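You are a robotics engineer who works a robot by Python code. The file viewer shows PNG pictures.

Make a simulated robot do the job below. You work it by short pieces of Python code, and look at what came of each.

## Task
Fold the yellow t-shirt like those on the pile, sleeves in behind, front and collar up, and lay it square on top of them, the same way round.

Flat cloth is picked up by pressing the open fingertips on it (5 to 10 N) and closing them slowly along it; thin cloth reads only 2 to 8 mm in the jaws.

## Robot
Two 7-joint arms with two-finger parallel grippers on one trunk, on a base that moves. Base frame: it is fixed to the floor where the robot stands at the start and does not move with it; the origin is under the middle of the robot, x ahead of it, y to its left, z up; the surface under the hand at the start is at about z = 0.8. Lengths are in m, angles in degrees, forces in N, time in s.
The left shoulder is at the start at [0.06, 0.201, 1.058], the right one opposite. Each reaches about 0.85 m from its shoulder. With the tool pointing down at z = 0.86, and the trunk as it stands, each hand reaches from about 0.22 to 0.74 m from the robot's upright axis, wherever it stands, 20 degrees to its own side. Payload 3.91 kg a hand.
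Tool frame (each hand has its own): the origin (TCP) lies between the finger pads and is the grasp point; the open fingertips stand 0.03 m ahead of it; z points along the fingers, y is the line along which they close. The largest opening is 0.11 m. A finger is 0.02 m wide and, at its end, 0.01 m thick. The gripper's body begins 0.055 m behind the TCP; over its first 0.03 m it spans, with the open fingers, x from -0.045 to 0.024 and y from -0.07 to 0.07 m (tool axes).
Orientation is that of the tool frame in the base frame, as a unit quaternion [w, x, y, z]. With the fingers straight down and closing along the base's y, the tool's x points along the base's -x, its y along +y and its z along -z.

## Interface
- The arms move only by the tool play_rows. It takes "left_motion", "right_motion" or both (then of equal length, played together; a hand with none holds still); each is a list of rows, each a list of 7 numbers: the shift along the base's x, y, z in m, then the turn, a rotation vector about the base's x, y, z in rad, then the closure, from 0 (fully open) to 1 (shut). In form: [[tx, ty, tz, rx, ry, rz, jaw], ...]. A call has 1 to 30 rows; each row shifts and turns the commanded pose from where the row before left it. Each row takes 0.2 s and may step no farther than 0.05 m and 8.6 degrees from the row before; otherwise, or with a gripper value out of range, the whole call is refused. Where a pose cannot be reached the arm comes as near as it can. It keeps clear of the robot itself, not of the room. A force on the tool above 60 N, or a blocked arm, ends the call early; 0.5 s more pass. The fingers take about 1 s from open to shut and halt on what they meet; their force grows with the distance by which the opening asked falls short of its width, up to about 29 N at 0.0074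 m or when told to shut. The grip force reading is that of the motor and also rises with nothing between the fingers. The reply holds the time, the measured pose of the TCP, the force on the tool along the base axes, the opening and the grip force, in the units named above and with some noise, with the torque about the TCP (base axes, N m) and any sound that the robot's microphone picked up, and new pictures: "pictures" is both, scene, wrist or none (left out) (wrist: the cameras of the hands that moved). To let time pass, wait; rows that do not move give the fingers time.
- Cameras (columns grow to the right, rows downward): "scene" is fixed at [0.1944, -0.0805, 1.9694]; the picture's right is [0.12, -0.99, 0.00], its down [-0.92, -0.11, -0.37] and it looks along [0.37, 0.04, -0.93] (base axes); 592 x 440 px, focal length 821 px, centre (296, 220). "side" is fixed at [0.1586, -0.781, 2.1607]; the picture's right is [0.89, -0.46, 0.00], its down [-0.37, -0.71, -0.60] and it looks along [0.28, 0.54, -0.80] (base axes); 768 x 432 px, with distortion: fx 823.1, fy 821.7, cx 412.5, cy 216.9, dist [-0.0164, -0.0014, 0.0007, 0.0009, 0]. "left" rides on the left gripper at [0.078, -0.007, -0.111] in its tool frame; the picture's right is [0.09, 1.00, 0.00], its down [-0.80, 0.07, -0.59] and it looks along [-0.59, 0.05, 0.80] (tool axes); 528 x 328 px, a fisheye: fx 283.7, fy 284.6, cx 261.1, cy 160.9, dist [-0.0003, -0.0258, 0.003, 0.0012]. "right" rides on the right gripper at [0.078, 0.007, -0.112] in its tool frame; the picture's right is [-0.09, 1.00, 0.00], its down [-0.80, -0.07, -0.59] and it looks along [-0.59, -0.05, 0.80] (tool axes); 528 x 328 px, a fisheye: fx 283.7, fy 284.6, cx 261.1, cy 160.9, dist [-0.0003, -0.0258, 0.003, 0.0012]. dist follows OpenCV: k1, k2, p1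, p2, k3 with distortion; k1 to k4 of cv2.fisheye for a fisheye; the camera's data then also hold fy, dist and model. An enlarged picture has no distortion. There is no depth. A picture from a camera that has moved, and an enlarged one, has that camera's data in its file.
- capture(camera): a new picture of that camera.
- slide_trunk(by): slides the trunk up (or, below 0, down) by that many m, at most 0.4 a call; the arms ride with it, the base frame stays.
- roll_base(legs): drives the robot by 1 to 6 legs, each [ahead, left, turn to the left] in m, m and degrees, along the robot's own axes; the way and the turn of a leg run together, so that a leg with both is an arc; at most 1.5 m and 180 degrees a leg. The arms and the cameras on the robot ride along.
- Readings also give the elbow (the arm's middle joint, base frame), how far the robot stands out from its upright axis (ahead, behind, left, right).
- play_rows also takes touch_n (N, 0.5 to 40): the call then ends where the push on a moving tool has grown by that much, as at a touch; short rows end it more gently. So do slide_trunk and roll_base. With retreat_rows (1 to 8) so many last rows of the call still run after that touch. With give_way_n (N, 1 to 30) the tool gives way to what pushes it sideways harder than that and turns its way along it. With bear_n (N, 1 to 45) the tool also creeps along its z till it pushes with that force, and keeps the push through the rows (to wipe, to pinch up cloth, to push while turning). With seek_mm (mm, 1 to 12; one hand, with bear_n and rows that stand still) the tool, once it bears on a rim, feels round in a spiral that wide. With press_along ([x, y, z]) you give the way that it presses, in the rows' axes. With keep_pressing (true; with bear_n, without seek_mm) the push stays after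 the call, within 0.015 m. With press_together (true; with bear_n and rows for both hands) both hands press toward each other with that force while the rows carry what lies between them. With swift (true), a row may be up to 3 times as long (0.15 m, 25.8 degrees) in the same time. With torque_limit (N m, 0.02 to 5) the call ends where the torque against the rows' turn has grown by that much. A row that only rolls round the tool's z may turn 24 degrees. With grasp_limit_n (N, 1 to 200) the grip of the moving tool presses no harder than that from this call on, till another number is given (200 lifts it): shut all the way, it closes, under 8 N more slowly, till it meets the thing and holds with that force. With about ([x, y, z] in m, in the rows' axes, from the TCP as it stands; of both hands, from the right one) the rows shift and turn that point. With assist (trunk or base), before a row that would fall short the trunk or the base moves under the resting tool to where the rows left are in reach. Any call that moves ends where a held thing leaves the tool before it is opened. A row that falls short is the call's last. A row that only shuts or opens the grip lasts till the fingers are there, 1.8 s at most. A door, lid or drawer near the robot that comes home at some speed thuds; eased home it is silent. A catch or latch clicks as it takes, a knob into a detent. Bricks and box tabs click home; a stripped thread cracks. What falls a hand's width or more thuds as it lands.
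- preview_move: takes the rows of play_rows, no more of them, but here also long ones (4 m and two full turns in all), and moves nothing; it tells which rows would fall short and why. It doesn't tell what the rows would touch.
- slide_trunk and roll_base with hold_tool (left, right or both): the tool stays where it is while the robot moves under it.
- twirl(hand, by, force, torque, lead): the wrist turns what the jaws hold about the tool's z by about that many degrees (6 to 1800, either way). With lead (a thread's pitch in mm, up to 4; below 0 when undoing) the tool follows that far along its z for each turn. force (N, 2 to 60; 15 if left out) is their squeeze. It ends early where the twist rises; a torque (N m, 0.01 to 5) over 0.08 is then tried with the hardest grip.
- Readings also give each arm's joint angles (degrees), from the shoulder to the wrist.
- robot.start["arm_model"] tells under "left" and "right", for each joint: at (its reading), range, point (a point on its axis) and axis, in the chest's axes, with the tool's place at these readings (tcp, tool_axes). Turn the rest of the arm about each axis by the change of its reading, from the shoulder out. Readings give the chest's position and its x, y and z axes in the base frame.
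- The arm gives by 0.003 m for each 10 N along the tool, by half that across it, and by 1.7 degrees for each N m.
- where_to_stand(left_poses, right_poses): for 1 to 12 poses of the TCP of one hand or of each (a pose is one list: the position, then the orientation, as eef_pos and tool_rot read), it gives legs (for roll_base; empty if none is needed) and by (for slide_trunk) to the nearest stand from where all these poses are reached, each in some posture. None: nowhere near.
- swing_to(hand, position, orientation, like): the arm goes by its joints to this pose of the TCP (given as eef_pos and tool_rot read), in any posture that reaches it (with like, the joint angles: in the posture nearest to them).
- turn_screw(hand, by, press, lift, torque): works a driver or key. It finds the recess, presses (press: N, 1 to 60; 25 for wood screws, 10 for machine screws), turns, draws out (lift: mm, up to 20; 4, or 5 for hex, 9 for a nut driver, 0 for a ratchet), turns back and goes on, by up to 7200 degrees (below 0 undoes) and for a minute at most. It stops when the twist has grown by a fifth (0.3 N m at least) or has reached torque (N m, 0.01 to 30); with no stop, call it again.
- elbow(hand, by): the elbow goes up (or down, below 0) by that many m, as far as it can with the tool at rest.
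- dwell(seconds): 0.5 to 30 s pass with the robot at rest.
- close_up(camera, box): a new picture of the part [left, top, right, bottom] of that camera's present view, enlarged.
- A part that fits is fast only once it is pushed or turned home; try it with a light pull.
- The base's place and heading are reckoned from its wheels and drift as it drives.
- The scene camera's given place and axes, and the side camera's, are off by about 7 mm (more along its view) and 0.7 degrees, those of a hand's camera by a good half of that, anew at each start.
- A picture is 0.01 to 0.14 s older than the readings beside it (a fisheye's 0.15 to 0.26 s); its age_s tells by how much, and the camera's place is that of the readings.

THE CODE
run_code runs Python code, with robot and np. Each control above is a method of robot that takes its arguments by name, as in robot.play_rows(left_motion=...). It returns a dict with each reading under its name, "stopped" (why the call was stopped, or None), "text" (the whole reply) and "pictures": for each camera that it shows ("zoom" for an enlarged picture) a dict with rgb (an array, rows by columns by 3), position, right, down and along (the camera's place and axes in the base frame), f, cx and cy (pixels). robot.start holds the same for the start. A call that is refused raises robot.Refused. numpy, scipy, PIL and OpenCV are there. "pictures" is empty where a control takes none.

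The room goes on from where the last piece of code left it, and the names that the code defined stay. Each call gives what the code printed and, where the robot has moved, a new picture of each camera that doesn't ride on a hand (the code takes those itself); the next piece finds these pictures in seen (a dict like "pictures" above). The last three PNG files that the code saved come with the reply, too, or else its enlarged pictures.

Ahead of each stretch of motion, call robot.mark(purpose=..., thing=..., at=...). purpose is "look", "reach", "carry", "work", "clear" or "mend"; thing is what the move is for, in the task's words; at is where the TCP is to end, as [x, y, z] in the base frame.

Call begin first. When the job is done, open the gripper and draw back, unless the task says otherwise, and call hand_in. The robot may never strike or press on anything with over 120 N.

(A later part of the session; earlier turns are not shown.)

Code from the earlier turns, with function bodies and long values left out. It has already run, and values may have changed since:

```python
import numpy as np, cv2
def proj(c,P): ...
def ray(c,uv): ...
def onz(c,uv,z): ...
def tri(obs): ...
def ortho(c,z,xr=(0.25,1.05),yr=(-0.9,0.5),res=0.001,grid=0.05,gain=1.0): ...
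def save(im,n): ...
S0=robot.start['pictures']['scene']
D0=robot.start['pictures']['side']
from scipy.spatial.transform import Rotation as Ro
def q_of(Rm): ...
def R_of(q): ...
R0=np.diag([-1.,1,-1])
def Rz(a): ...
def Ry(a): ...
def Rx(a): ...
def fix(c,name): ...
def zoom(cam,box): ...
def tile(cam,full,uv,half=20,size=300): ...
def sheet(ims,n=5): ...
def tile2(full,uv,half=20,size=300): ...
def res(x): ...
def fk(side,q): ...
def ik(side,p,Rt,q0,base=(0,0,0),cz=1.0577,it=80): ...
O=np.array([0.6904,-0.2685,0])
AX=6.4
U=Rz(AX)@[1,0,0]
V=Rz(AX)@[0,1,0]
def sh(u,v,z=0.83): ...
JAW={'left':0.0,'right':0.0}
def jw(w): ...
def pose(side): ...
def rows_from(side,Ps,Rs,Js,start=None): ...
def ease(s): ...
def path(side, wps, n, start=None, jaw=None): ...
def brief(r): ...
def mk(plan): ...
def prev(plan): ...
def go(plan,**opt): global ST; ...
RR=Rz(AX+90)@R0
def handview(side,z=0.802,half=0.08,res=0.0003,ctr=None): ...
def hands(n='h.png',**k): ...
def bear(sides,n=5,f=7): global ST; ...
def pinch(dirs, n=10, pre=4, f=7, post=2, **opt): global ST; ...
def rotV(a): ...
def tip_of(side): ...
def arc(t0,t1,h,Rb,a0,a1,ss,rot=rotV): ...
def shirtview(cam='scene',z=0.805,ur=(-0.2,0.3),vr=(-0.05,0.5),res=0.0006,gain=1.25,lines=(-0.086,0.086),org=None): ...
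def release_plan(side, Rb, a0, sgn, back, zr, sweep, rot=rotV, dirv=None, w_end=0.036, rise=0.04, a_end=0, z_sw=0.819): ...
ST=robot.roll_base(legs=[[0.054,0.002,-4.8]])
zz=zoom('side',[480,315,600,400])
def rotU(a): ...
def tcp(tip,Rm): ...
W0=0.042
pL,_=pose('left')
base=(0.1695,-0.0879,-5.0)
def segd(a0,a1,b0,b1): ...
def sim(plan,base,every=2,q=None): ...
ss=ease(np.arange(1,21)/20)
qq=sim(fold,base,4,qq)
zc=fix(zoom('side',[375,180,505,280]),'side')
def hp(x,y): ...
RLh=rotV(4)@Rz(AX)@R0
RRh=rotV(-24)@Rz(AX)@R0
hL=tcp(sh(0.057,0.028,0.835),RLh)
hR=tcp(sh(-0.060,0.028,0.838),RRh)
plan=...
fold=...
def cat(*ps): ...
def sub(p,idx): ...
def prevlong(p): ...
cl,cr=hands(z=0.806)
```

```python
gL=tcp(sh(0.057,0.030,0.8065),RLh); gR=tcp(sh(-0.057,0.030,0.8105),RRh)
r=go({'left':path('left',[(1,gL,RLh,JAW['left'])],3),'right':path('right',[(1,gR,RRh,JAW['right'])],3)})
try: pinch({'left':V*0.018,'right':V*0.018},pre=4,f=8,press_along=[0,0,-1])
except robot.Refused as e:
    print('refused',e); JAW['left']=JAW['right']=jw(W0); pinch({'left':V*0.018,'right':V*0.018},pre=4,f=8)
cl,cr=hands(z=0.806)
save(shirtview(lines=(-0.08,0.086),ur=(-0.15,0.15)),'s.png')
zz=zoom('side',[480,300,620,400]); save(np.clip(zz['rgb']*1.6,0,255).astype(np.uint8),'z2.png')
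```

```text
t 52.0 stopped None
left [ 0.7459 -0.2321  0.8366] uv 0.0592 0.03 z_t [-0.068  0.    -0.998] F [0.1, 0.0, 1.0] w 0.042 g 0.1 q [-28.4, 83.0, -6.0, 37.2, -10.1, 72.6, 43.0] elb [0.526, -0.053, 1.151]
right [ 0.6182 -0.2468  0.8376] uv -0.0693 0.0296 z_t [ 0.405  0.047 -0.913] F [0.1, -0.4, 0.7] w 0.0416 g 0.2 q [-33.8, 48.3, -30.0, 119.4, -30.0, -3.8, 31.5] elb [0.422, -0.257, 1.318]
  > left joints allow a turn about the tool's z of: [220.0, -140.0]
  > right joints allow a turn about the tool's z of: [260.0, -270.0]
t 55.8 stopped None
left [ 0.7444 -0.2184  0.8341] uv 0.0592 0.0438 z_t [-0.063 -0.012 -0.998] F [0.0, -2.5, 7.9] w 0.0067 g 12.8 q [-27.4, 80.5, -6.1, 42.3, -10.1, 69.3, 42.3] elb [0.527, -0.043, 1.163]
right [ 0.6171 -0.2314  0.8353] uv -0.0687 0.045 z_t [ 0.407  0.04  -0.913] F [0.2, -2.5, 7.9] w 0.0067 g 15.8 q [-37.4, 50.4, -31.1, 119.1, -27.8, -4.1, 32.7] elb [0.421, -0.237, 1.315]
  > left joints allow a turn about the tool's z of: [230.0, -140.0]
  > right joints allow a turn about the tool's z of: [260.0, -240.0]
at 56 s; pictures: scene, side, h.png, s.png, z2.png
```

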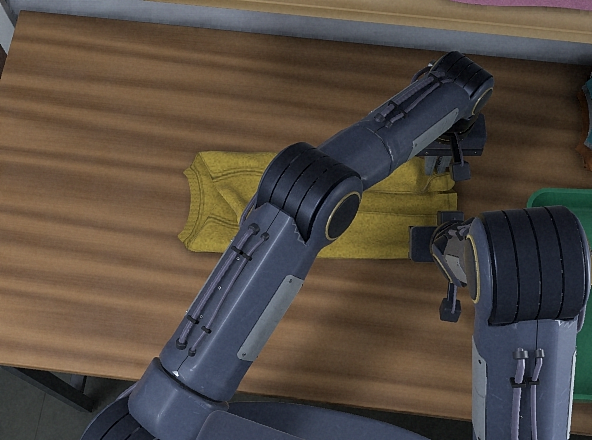

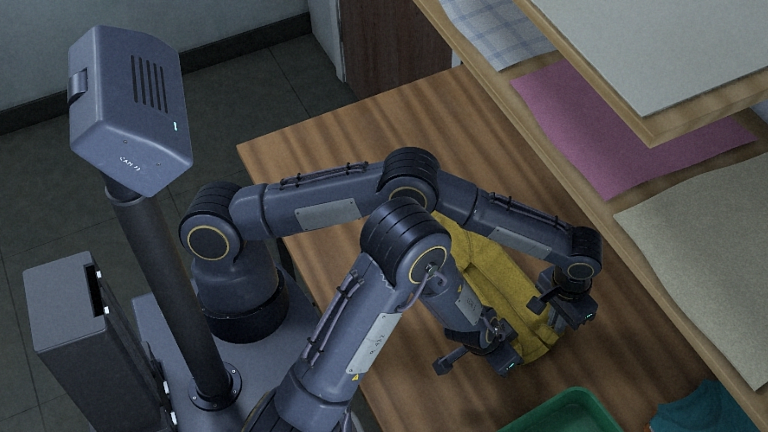

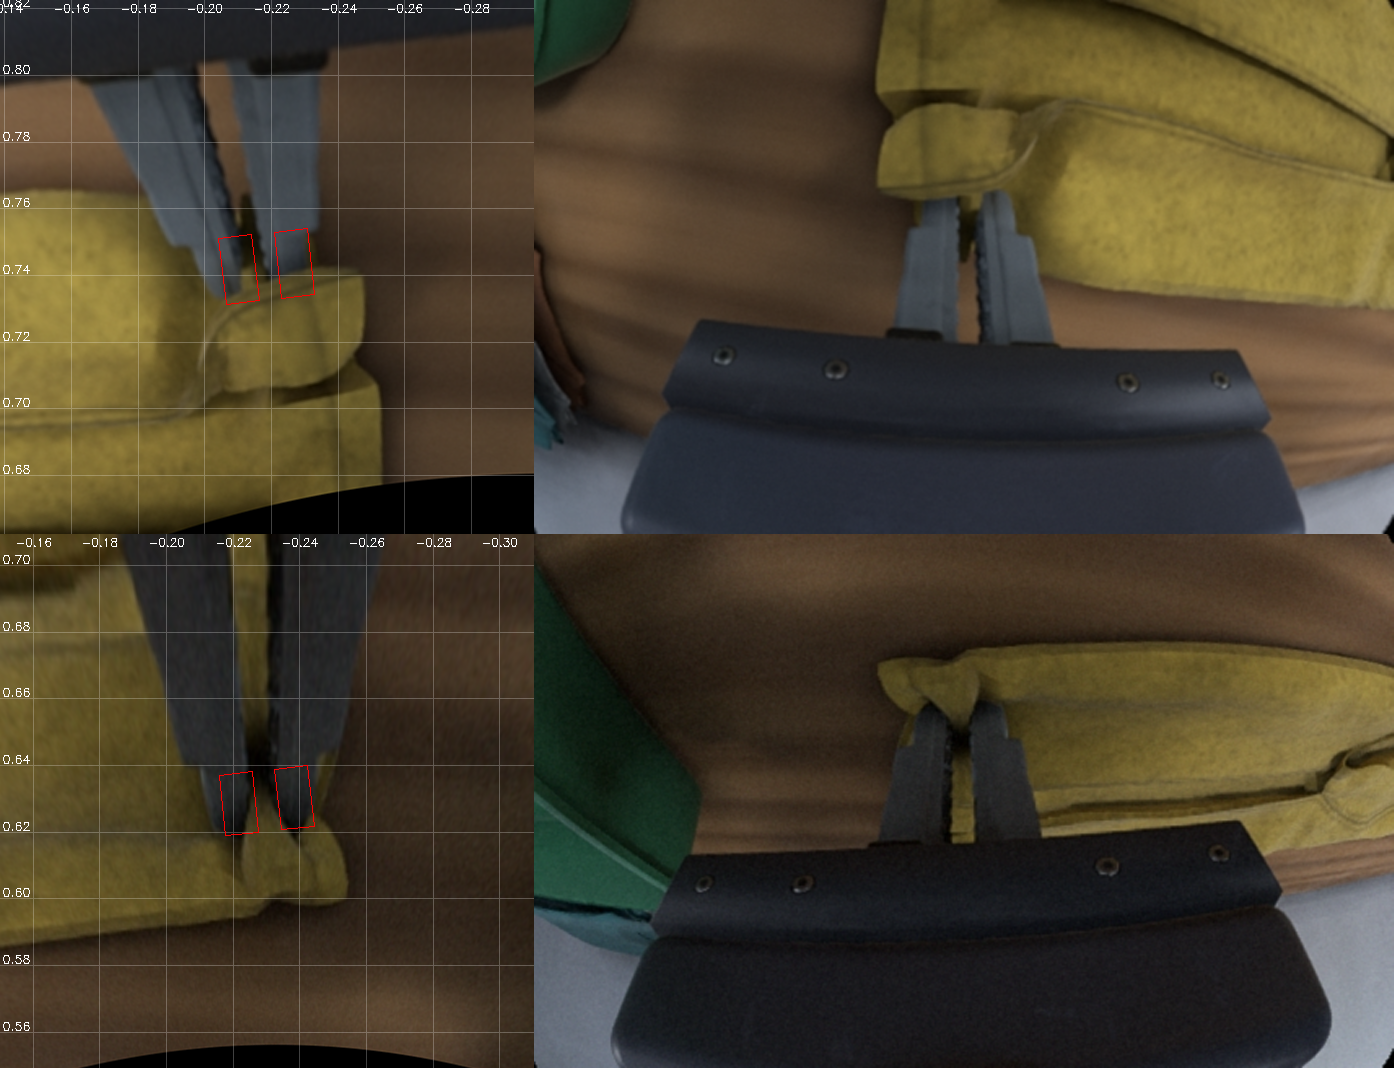

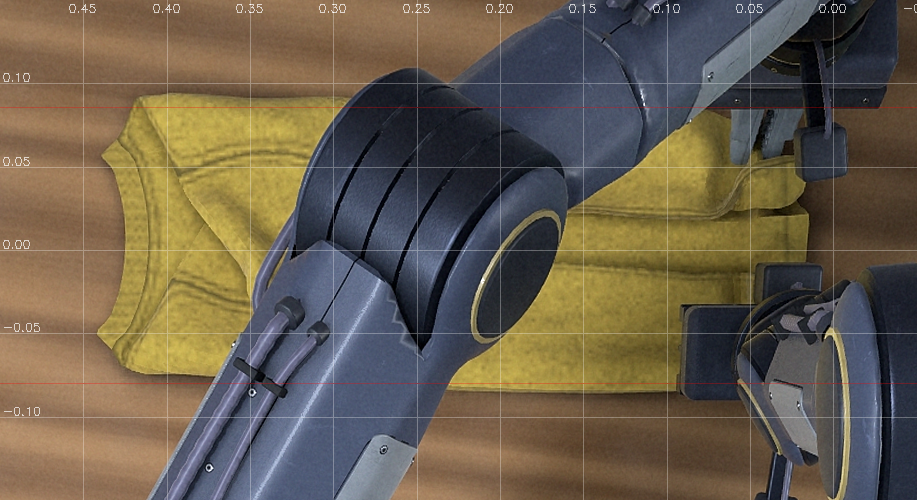

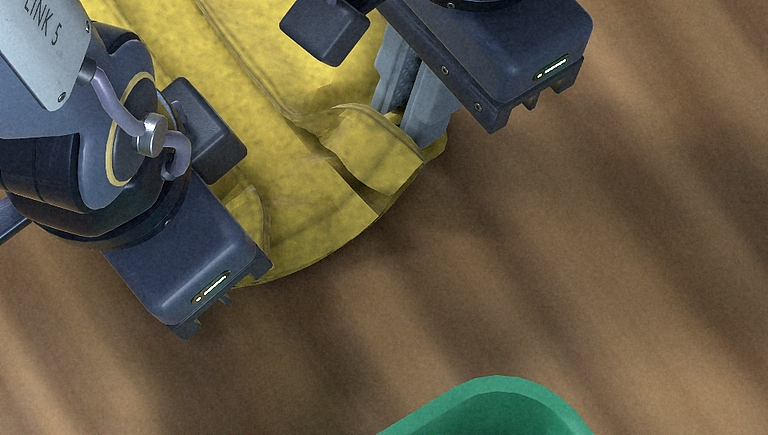

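```python
tL0,tR0=tip_of('left'),tip_of('right')
tL1=sh(0.0705,0.368,0.836); tR1=sh(-0.0435,0.369,0.840)
ss=ease(np.arange(1,23)/22)
fold={'left':arc(tL0,tL1,0.128,RLh,0,35,ss,rotU),'right':arc(tR0,tR1,0.128,RRh,0,35,ss,rotU)}
t=prev(fold)
if 'every row is in reach' in t:
    robot.mark(purpose='work',thing='yellow t-shirt, fold hem up to the shoulders',at=[float(a) for a in fold['left'][0][-1]])
    r=go(sub(fold,slice(0,14)))
    cl,cr=hands(z=0.81,half=0.16,res=0.0006)
    save(shirtview(lines=(-0.08,0.086),ur=(-0.15,0.15)),'s.png')
    zz=zoom('side',[370,170,570,340]); save(np.clip(zz['rgb']*1.5,0,255).astype(np.uint8),'z2.png')
```

```text
preview: every row is in reach
t 59.7 stopped None
left [0.7263 0.0294 0.961 ] uv 0.0689 0.292 z_t [-0.033 -0.398 -0.917] F [-0.4, 0.0, -0.2] w 0.0063 g 11.6 q [3.0, 39.9, 2.9, 80.5, 1.8, 59.7, 8.9] elb [0.468, 0.188, 1.298]
right [0.5986 0.0126 0.9642] uv -0.0599 0.2896 z_t [ 0.439 -0.313 -0.843] F [0.0, -0.1, 0.1] w 0.0063 g 13.9 q [-76.4, 62.0, -31.9, 84.6, -19.8, 53.7, 48.8] elb [0.297, -0.082, 1.307]
  > left joints allow a turn about the tool's z of: [220.0, -180.0]
  > right joints allow a turn about the tool's z of: [150.0, -250.0]
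at 60 s; pictures: scene, side, h.png, s.png, z2.png
```

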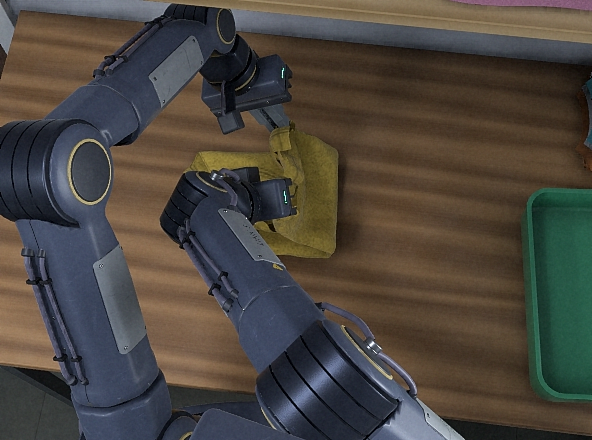

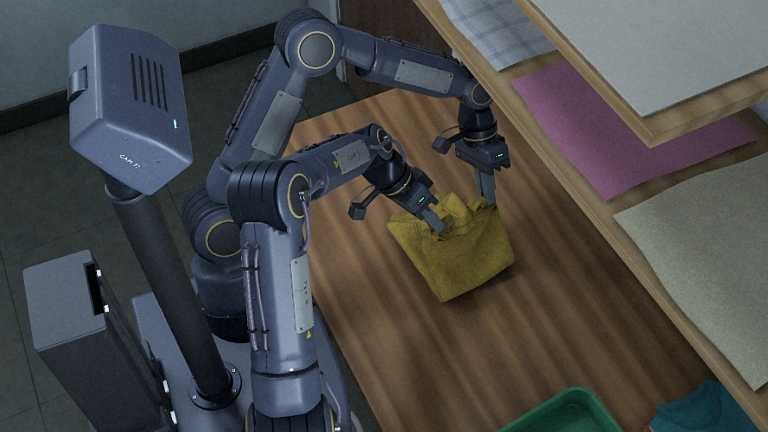

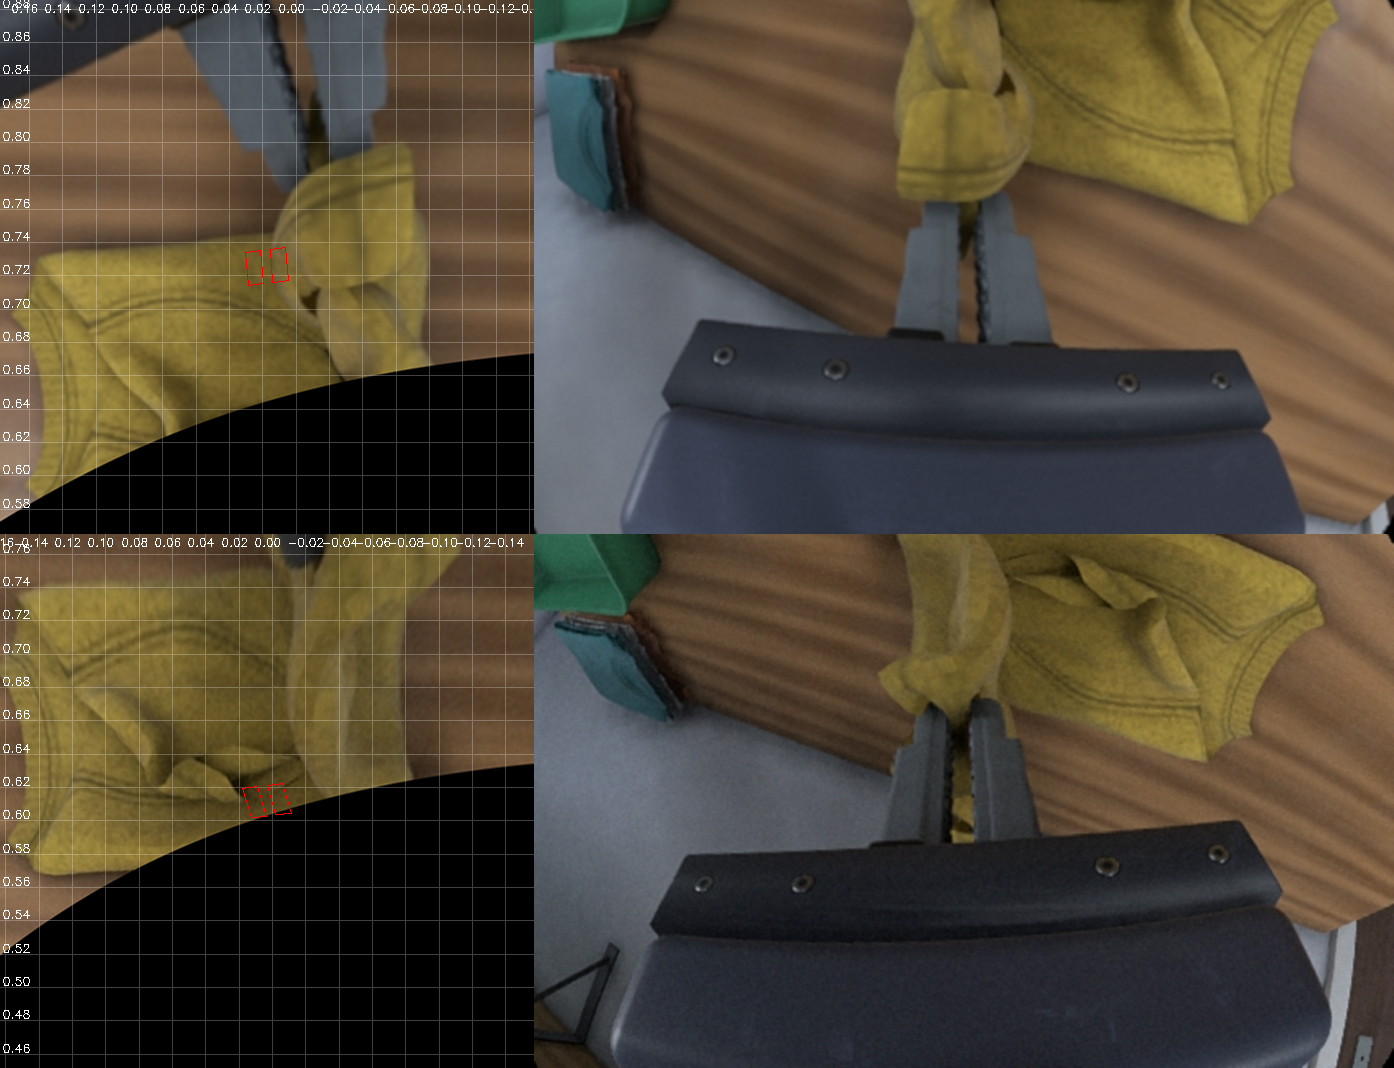

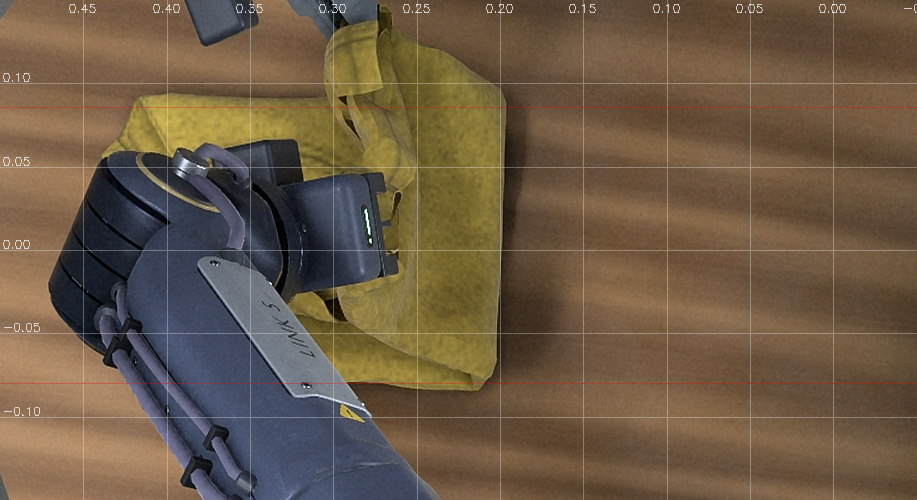

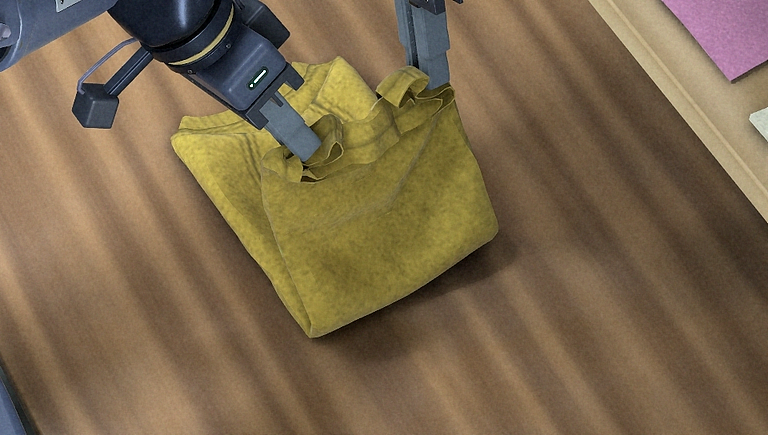

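```python
CLp,CRp=cl,cr
zl=fix(zoom('left',[0,25,80,145]),'left'); zr=fix(zoom('right',[0,35,110,130]),'right')
a=ortho(zl,0.843,(0.68,1.0),(-0.78,-0.36),0.0006,grid=0.02,gain=1.5); b=ortho(zr,0.843,(0.68,1.0),(-0.78,-0.36),0.0006,grid=0.02,gain=1.7)
save(np.hstack([a,b]),'pile.png'); ZLp,ZRp=zl,zr
r=go(sub(fold,slice(14,22)))
cl,cr=hands(z=0.81,half=0.1,res=0.000375)
a=shirtview(lines=(-0.08,0.09),ur=(-0.15,0.15),vr=(0.15,0.5),z=0.81); b=shirtview('side',lines=(-0.08,0.09),ur=(-0.15,0.15),vr=(0.15,0.5),gain=1.5,z=0.81)
save(np.hstack([a,b]),'s.png')
```

```text
t 62.4 stopped None
left [0.7195 0.1213 0.8611] uv 0.0724 0.3841 z_t [-0.002 -0.577 -0.817] F [-0.7, -0.1, -0.2] w 0.0061 g 11.7 q [25.6, 47.7, 8.6, 81.6, 10.8, 53.8, -16.9] elb [0.484, 0.267, 1.235]
right [0.592  0.1071 0.8621] uv -0.0559 0.3842 z_t [ 0.463 -0.475 -0.748] F [0.0, -0.2, 0.1] w 0.0061 g 12.7 q [-76.5, 88.9, -28.9, 55.9, -18.8, 69.3, 53.9] elb [0.314, 0.005, 1.177]
  > left joints allow a turn about the tool's z of: [200.0, -50.0]
  > right joints allow a turn about the tool's z of: [30.0, -240.0]
at 65 s; pictures: scene, side, pile.png, h.png, s.png
```

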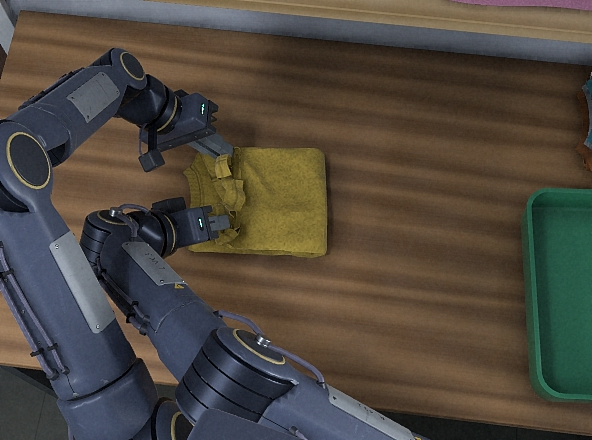

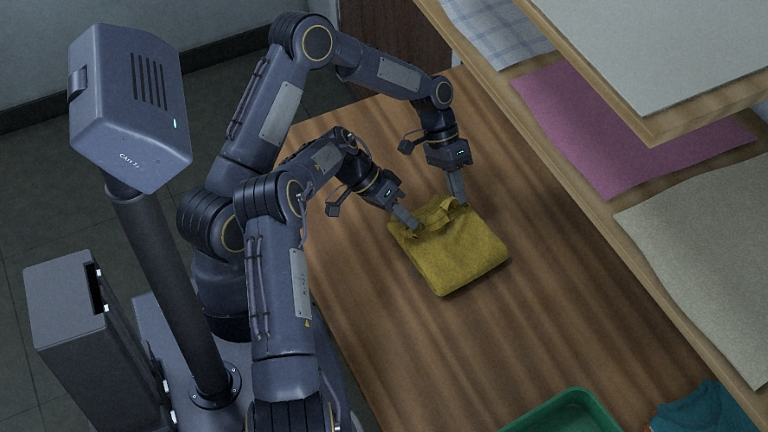

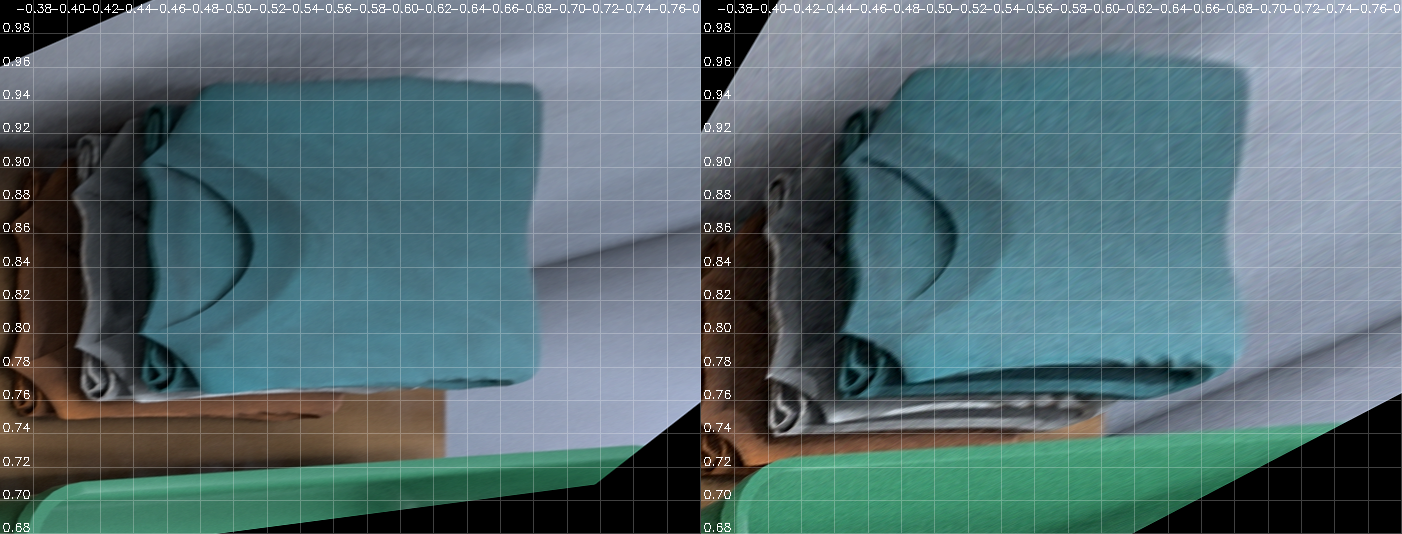

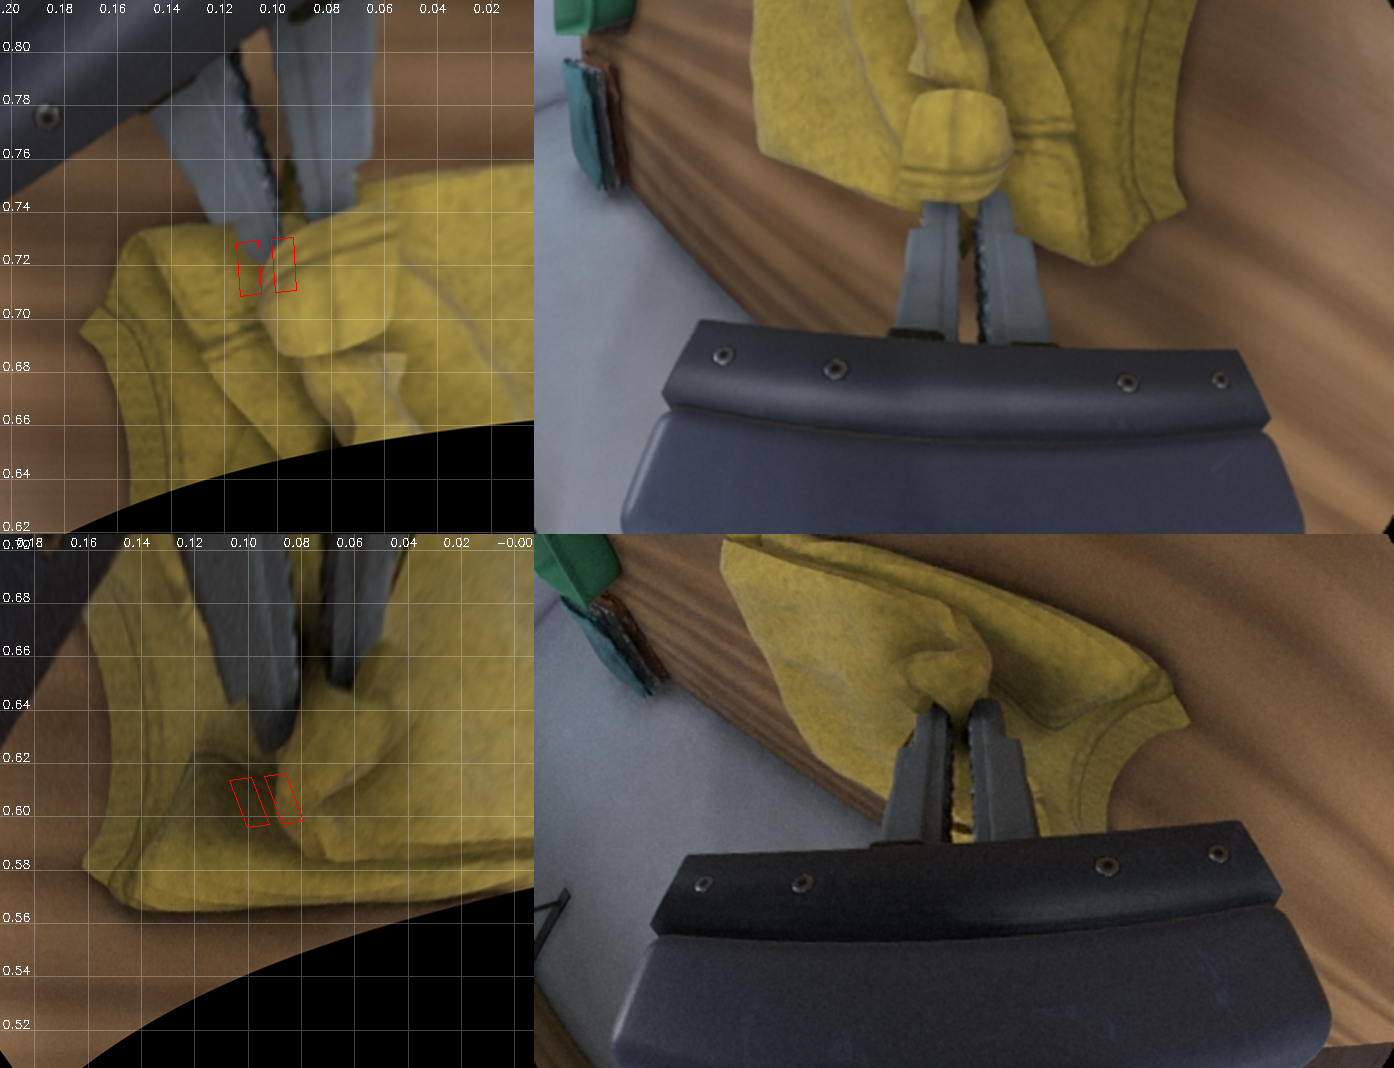

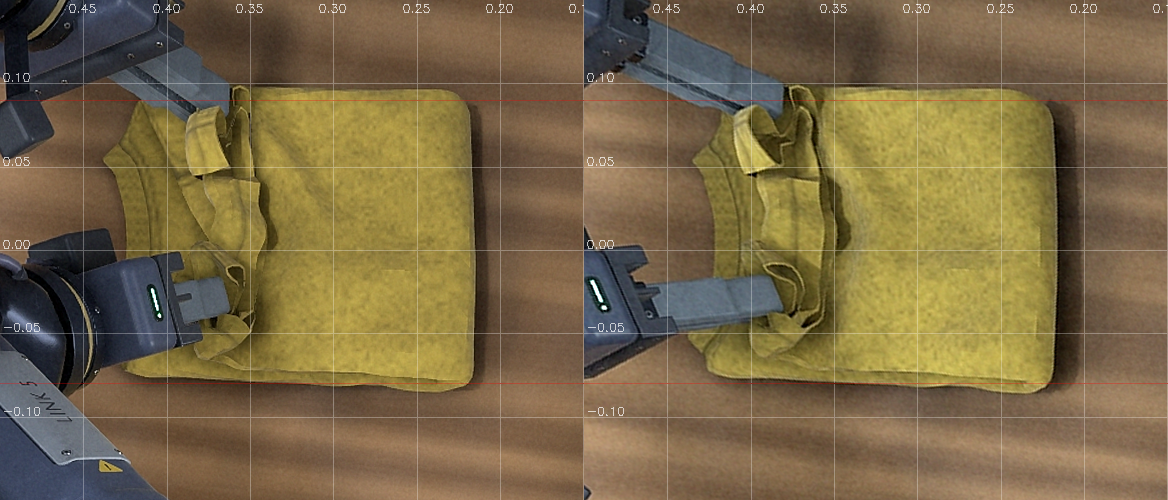

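```python
def release2(side,Rb,a0,inw,rot,back,z0,z_sw,sweep,w=0.022,rise=0.045,w_end=0.03,a_sw=5,nsw=5):
    t0=tip_of(side); Ps=[];Rs=[];Js=[]
    def add(du,z,a,wc,wr):
        Rm=rot(a)@Rb; yi=Rm[:,1]*np.sign(Rm[:,1]@inw)
        f=t0+inw*du; f[2]=z
        Ps.append(f+yi*max(wr-0.006,0)/2-0.03*Rm[:,2]); Rs.append(Rm); Js.append(jw(wc))
    add(-back*0.5,t0[2],a0,0,0); add(-back,t0[2]-0.001,a0,0,0)
    add(-back,t0[2]-0.001,a0,w*0.7,0.006); add(-back,(t0[2]+z0)/2,a0,w,0.012); add(-back,z0,a0,w,w*0.9); add(-back+0.002,z0,a0*0.85,w,w)
    for k in range(1,nsw+1):
        s=k/nsw; add(-back+0.002+sweep*s,z0+(z_sw-z0)*min(1,s*1.6),a0*0.85+(a_sw-a0*0.85)*min(1,s*1.25),w,w)
    add(-back+sweep+0.012,z_sw+rise*0.4,0,w_end,w); add(-back+sweep+0.016,z_sw+rise,0,w_end,w_end)
    return np.array(Ps),np.array(Rs),Js
plan={'left':release2('left',RLh,35,V,rotU,0.012,0.841,0.828,0.068),'right':release2('right',RRh,35,V,rotU,0.012,0.842,0.830,0.068)}
t=prev(plan)
if 'every row is in reach' in t:
    robot.mark(purpose='clear',thing='yellow t-shirt, hem',at=[float(a) for a in plan['left'][0][-1]])
    r=go(plan)
    cl,cr=hands(z=0.815,half=0.12,res=0.00045)
    a=shirtview(lines=(-0.08,0.09),ur=(-0.15,0.15),vr=(0.15,0.5),z=0.815); b=shirtview('side',lines=(-0.08,0.09),ur=(-0.15,0.15),vr=(0.15,0.5),gain=1.5,z=0.815)
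    save(np.hstack([a,b]),'s.png')
    zz=zoom('side',[370,180,530,305]); save(np.clip(zz['rgb']*1.5,0,255).astype(np.uint8),'z2.png')
```

```text
preview: every row is in reach
t 73.1 stopped None
left [0.7119 0.1884 0.9029] uv 0.0723 0.4517 z_t [-0.066 -0.008 -0.998] F [0.0, 0.3, -0.3] w 0.03 g 0.1 q [2.8, 40.9, -13.8, 82.4, -12.8, 57.3, 5.7] elb [0.472, 0.186, 1.294]
right [0.5846 0.1752 0.9025] uv -0.0557 0.4527 z_t [ 0.407  0.042 -0.912] F [-0.3, -0.3, 0.1] w 0.03 g 0.0 q [-73.2, 74.7, -21.4, 66.5, -10.5, 44.1, 59.0] elb [0.3251, -0.04, 1.249]
  > left joints allow a turn about the tool's z of: [200.0, -40.0]
  > right joints allow a turn about the tool's z of: [50.0, -260.0]
at 73 s; pictures: scene, side, h.png, s.png, z2.png
```

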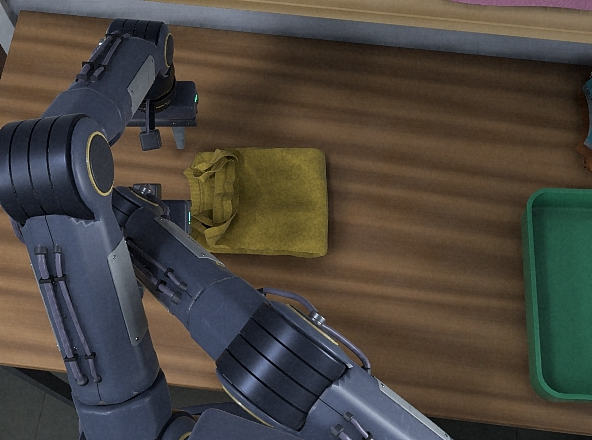

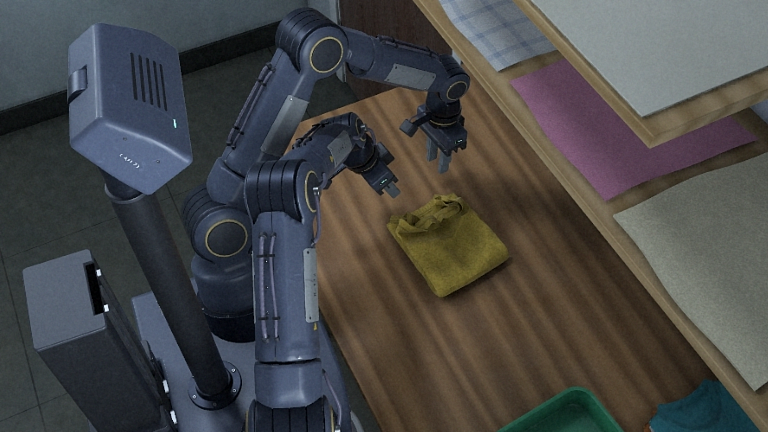

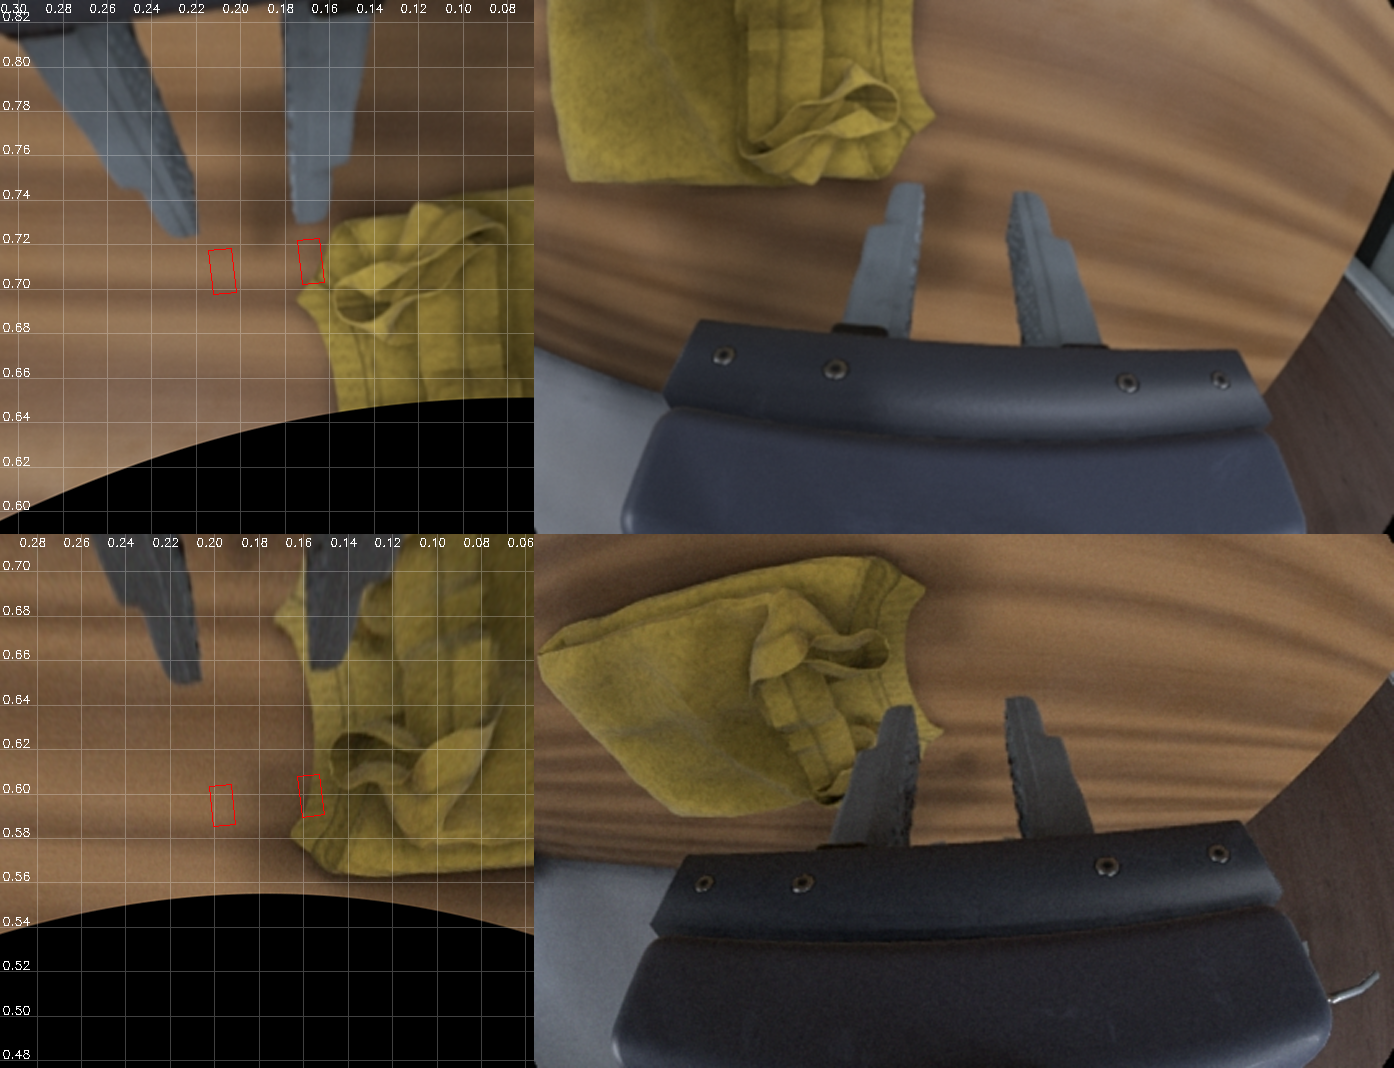

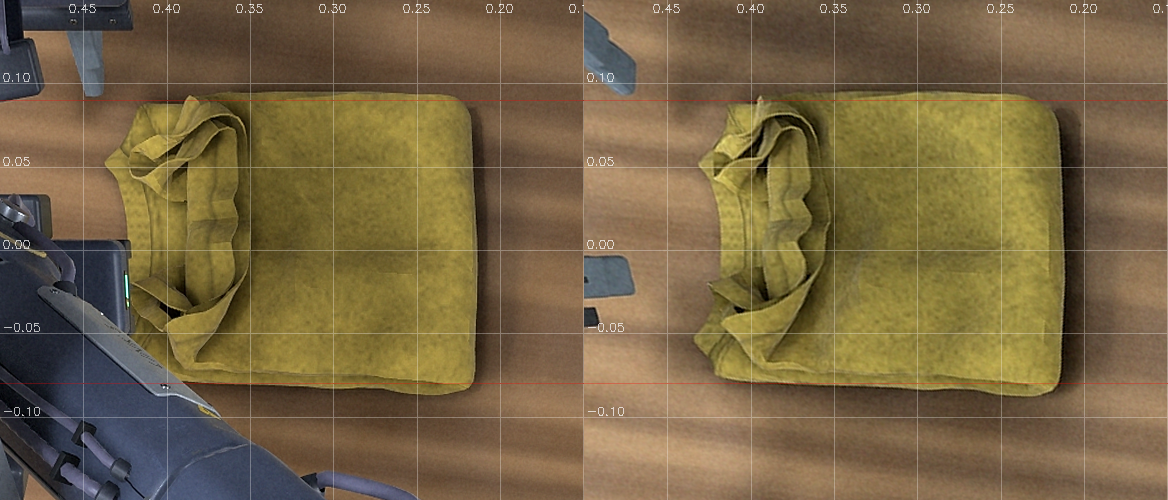

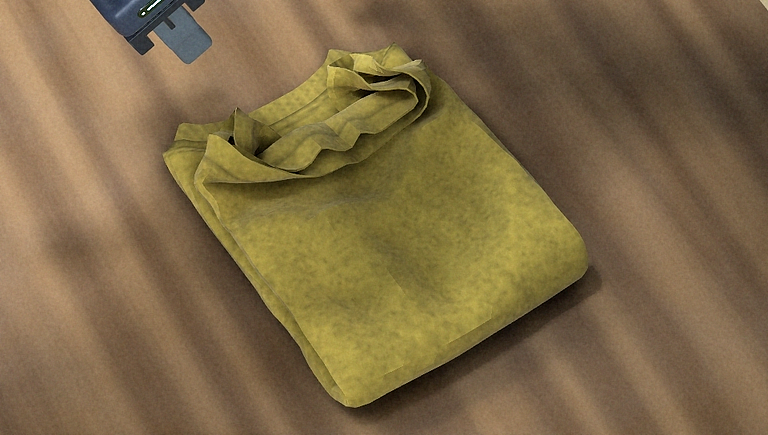

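```python
from scipy import ndimage as ndi
def grab(cam,P,n=2):
    full_=fix(S0 if cam=='scene' else D0,cam); H,W=full_['rgb'].shape[:2]
    t=proj(full_,P).reshape(-1,2)
    box=[max(0,t[:,0].min()-2),max(0,t[:,1].min()-2),min(W,t[:,0].max()+3),min(H,t[:,1].max()+3)]
    cs=[zoom(cam,box) for _ in range(n)]; c=fix(cs[0],cam); c['rgb']=np.mean([k['rgb'] for k in cs],0).astype(np.float32); return c
def sweep(cA,cB,P0,zs,win=7):
    sc=[]
    for z in zs:
        P=P0+[0,0,z]; g=[]
        for c in (cA,cB):
            q=proj(c,P).astype(np.float32); im=cv2.remap(np.log(c['rgb'].astype(np.float32)[...,:2].sum(-1)+5),q[...,0],q[...,1],cv2.INTER_LINEAR)
            im=ndi.gaussian_filter(im,1.0)-ndi.gaussian_filter(im,4); im=im/np.sqrt(ndi.gaussian_filter(im*im,3)+1e-5); g.append(im)
        sc.append(ndi.gaussian_filter(g[0]*g[1],win))
    sc=np.array(sc); return np.array(zs)[sc.argmax(0)],sc.max(0)
def hmap(ur=(-0.11,0.12),vr=(0.19,0.46),res=0.0005,zs=np.arange(0.796,0.856,0.001),name='hm.png'):
    us=np.arange(ur[1],ur[0],-res); vs=np.arange(vr[1],vr[0],-res)
    A,B=np.meshgrid(us,vs,indexing='ij'); P0=O+A[...,None]*U+B[...,None]*V
    Pb=np.stack([P0[::40,::40]+[0,0,zs[0]],P0[::40,::40]+[0,0,zs[-1]]])
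    cA=grab('scene',Pb); cB=grab('side',Pb)
    Z,C=sweep(cA,cB,P0,zs)
    q=proj(cA,P0+Z[...,None]*[0,0,1]).astype(np.float32); tex=np.clip(cv2.remap(cA['rgb'],q[...,0],q[...,1],cv2.INTER_LINEAR)*1.3,0,255).astype(np.uint8)
    col=cv2.applyColorMap(np.uint8((Z-zs[0])/(zs[-1]-zs[0])*255),cv2.COLORMAP_JET)[...,::-1].copy(); col[C<0.3]//=4
    for i in range(20,len(us),40):
        for j in range(20,len(vs),40):
            if C[i,j]>0.3: cv2.putText(col,'%d'%round((Z[i,j]-0.8)*1000),(j-8,i+4),0,0.4,(0,0,0),1)
    for i in range(20,len(us),40): cv2.putText(tex,'%.2f'%us[i],(0,i+4),0,0.35,(255,255,255),1)
    for j in range(20,len(vs),40): cv2.putText(tex,'%.2f'%vs[j],(j-14,10),0,0.35,(255,255,255),1)
    save(cv2.resize(np.hstack([tex,col]),None,fx=1.3,fy=1.3),name); return Z,C,cA,cB
Z,C,cA,cB=hmap()
zz=zoom('left',[100,0,260,125]); save(np.clip(zz['rgb']*1.3,0,255).astype(np.uint8),'z1.png')
zz=zoom('right',[100,20,260,180]); save(np.clip(zz['rgb']*1.5,0,255).astype(np.uint8),'z2.png')
```

```text
at 73 s; pictures: hm.png, z1.png, z2.png
```

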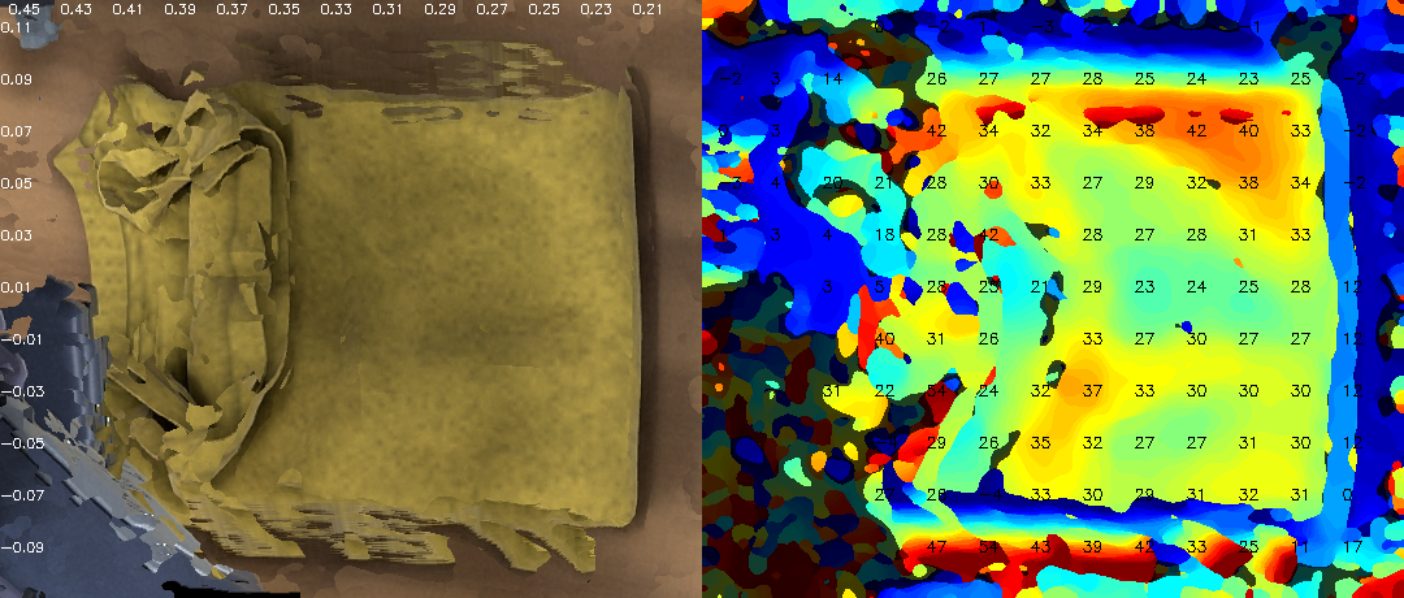

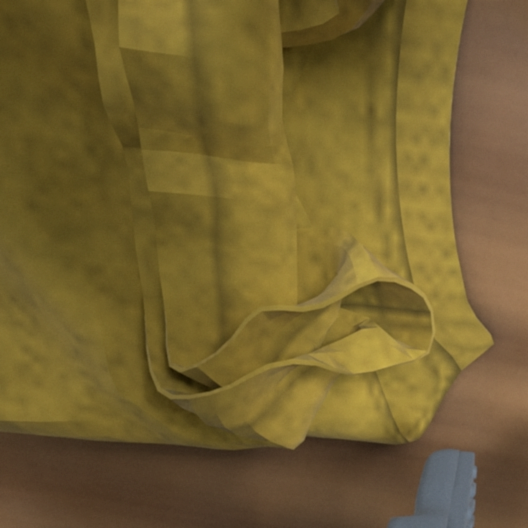

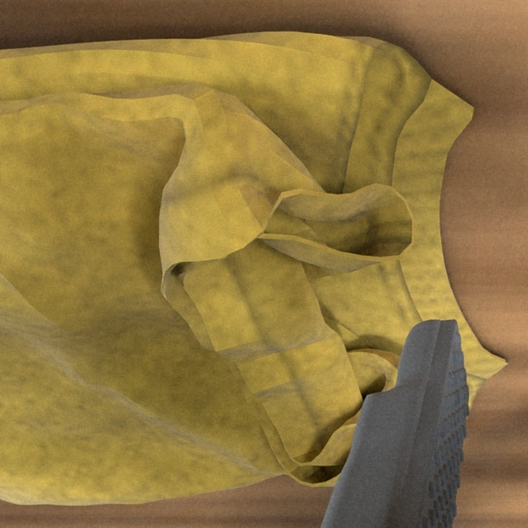

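```python
RLi=Rz(AX)@R0
Ri0=rotU(-10)@RLi
tipL=sh(0.016,0.3175,0.842)
pL,RmL=pose('left'); pR,RmR=pose('right')
hR=sh(0.05,0.135,0.905)
plan={'left':path('left',[(0.3,pL+[0,-0.02,0.004],RmL,jw(0.02)),(0.8,tcp(tipL,Ri0)+[0.008,0.008,0.022],Ri0,jw(0.004)),(1,tcp(tipL,Ri0),Ri0,jw(0.004))],16),
      'right':path('right',[(0.3,sh(-0.075,0.32,0.915),rotV(-20)@Rz(AX+20)@R0,jw(0.03)),(0.7,sh(-0.02,0.18,0.915),rotV(-6)@Rz(AX+64)@R0,jw(0.045)),(1,hR,RR,jw(0.05))],16)}
t=prev(plan)
qq=sim(plan,base,3)
if 'every row is in reach' in t:
    robot.mark(purpose='mend',thing='yellow t-shirt, curled hem',at=[float(a) for a in tcp(sh(0.016,0.37,0.811),RLi)])
    r=go(plan); cl,cr=hands(z=0.825,half=0.1,res=0.000375)
```

```text
Traceback (most recent call last):
  File "code28", line 9, in <module>
    t=prev(plan)
  File "code10", line 35, in prev
    t=robot.preview_move(**mk(plan))['text']; print('preview:',t); return t
                           ~~^^^^^^
  File "code10", line 31, in mk
    assert np.linalg.norm(a[:,:3],axis=1).max()<=0.05 and np.degrees(np.linalg.norm(a[:,3:6],axis=1)).max()<=8.6,(s,np.linalg.norm(a[:,:3],axis=1).max(),np.degrees(np.linalg.norm(a[:,3:6],axis=1)).max())
           ^^^^^^^^^^^^^^^^^^^^^^^^^^^^^^^^^^^^^^^^^^^^^^^^^^^^^^^^^^^^^^^^^^^^^^^^^^^^^^^^^^^^^^^^^^^^^^^^^^^^^
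AssertionError: ('right', np.float64(0.03388215344346611), np.float64(9.323824854994404))
at 73 s; pictures: none, as the robot has not moved
```

```python
plan={'left':path('left',[(0.3,pL+[0,-0.02,0.004],RmL,jw(0.02)),(0.8,tcp(tipL,Ri0)+[0.008,0.008,0.022],Ri0,jw(0.004)),(1,tcp(tipL,Ri0),Ri0,jw(0.004))],18),
      'right':path('right',[(0.3,sh(-0.075,0.32,0.915),rotV(-20)@Rz(AX+22)@R0,jw(0.03)),(0.7,sh(-0.02,0.18,0.915),rotV(-7)@Rz(AX+62)@R0,jw(0.045)),(1,hR,RR,jw(0.05))],18)}
t=prev(plan)
qq=sim(plan,base,3)
if 'every row is in reach' in t:
    robot.mark(purpose='mend',thing='yellow t-shirt, curled hem',at=[float(a) for a in tcp(sh(0.016,0.37,0.811),RLi)])
    r=go(plan); cl,cr=hands(z=0.825,half=0.1,res=0.000375)
```

```text
preview: every row is in reach
0 gap 0.104 ('l', [3.0, 41.0, -14.0, 82.0, -13.0, 57.0, 5.0], 'e 0.000', 'elb', [0.47, 0.19, 1.29], 'wr', [0.73, 0.19, 1.11]) ('r', [-73.0, 73.0, -21.0, 70.0, -11.0, 43.0, 57.0], 'e 0.000', 'elb', [0.33, -0.05, 1.26], 'wr', [0.5, 0.15, 1.09])
3 gap 0.144 ('l', [2.0, 41.0, -14.0, 83.0, -13.0, 58.0, 6.0], 'e 0.000', 'elb', [0.47, 0.18, 1.3], 'wr', [0.73, 0.18, 1.11]) ('r', [-69.0, 64.0, -19.0, 84.0, -15.0, 37.0, 45.0], 'e 0.000', 'elb', [0.34, -0.09, 1.3], 'wr', [0.5, 0.09, 1.1])
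6 gap 0.198 ('l', [-1.0, 41.0, -14.0, 84.0, -14.0, 57.0, 10.0], 'e 0.000', 'elb', [0.47, 0.17, 1.3], 'wr', [0.72, 0.16, 1.11]) ('r', [-60.0, 54.0, -15.0, 96.0, -21.0, 33.0, 27.0], 'e 0.000', 'elb', [0.36, -0.15, 1.33], 'wr', [0.52, 0.01, 1.11])
9 gap 0.179 ('l', [-12.0, 43.0, -17.0, 89.0, -17.0, 53.0, 22.0], 'e 0.000', 'elb', [0.47, 0.13, 1.31], 'wr', [0.71, 0.08, 1.11]) ('r', [-40.0, 49.0, -5.0, 95.0, -25.0, 40.0, -5.0], 'e 0.000', 'elb', [0.41, -0.23, 1.32], 'wr', [0.58, -0.07, 1.12])
12 gap 0.132 ('l', [-20.0, 45.0, -19.0, 92.0, -20.0, 51.0, 32.0], 'e 0.000', 'elb', [0.47, 0.09, 1.31], 'wr', [0.69, 0.02, 1.1]) ('r', [-27.0, 52.0, 3.0, 85.0, -27.0, 51.0, -34.0], 'e 0.000', 'elb', [0.45, -0.27, 1.29], 'wr', [0.65, -0.11, 1.12])
15 gap 0.138 ('l', [-22.0, 47.0, -19.0, 94.0, -21.0, 49.0, 34.0], 'e 0.000', 'elb', [0.47, 0.08, 1.31], 'wr', [0.68, 0.01, 1.08]) ('r', [-20.0, 58.0, 7.0, 73.0, -28.0, 60.0, -54.0], 'e 0.000', 'elb', [0.48, -0.29, 1.26], 'wr', [0.7, -0.13, 1.11])
17 gap 0.146 ('l', [-22.0, 48.0, -19.0, 94.0, -21.0, 48.0, 35.0], 'e 0.000', 'elb', [0.48, 0.08, 1.3], 'wr', [0.68, 0.01, 1.07]) ('r', [-19.0, 61.0, 9.0, 67.0, -29.0, 64.0, -63.0], 'e 0.000', 'elb', [0.49, -0.29, 1.25], 'wr', [0.73, -0.13, 1.11])
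t 77.3 stopped None
left [0.671  0.0422 0.8715] uv 0.0154 0.3109 z_t [-0.024  0.17  -0.985] F [0.2, -0.2, -0.1] w 0.0032 g 0.1 q [-21.8, 47.6, -19.1, 94.5, -20.5, 48.0, 34.8] elb [0.474, 0.079, 1.304]
right [ 0.7252 -0.1295  0.9048] uv 0.0501 0.1343 z_t [ 0. -0. -1.] F [-0.2, -0.3, 0.2] w 0.0488 g 0.1 q [-18.8, 60.5, 8.4, 67.0, -28.8, 64.2, -62.5] elb [0.489, -0.286, 1.247]
  > left joints allow a turn about the tool's z of: [230.0, -200.0]
  > right joints allow a turn about the tool's z of: [270.0, -120.0]
at 77 s; pictures: scene, side, h.png
```

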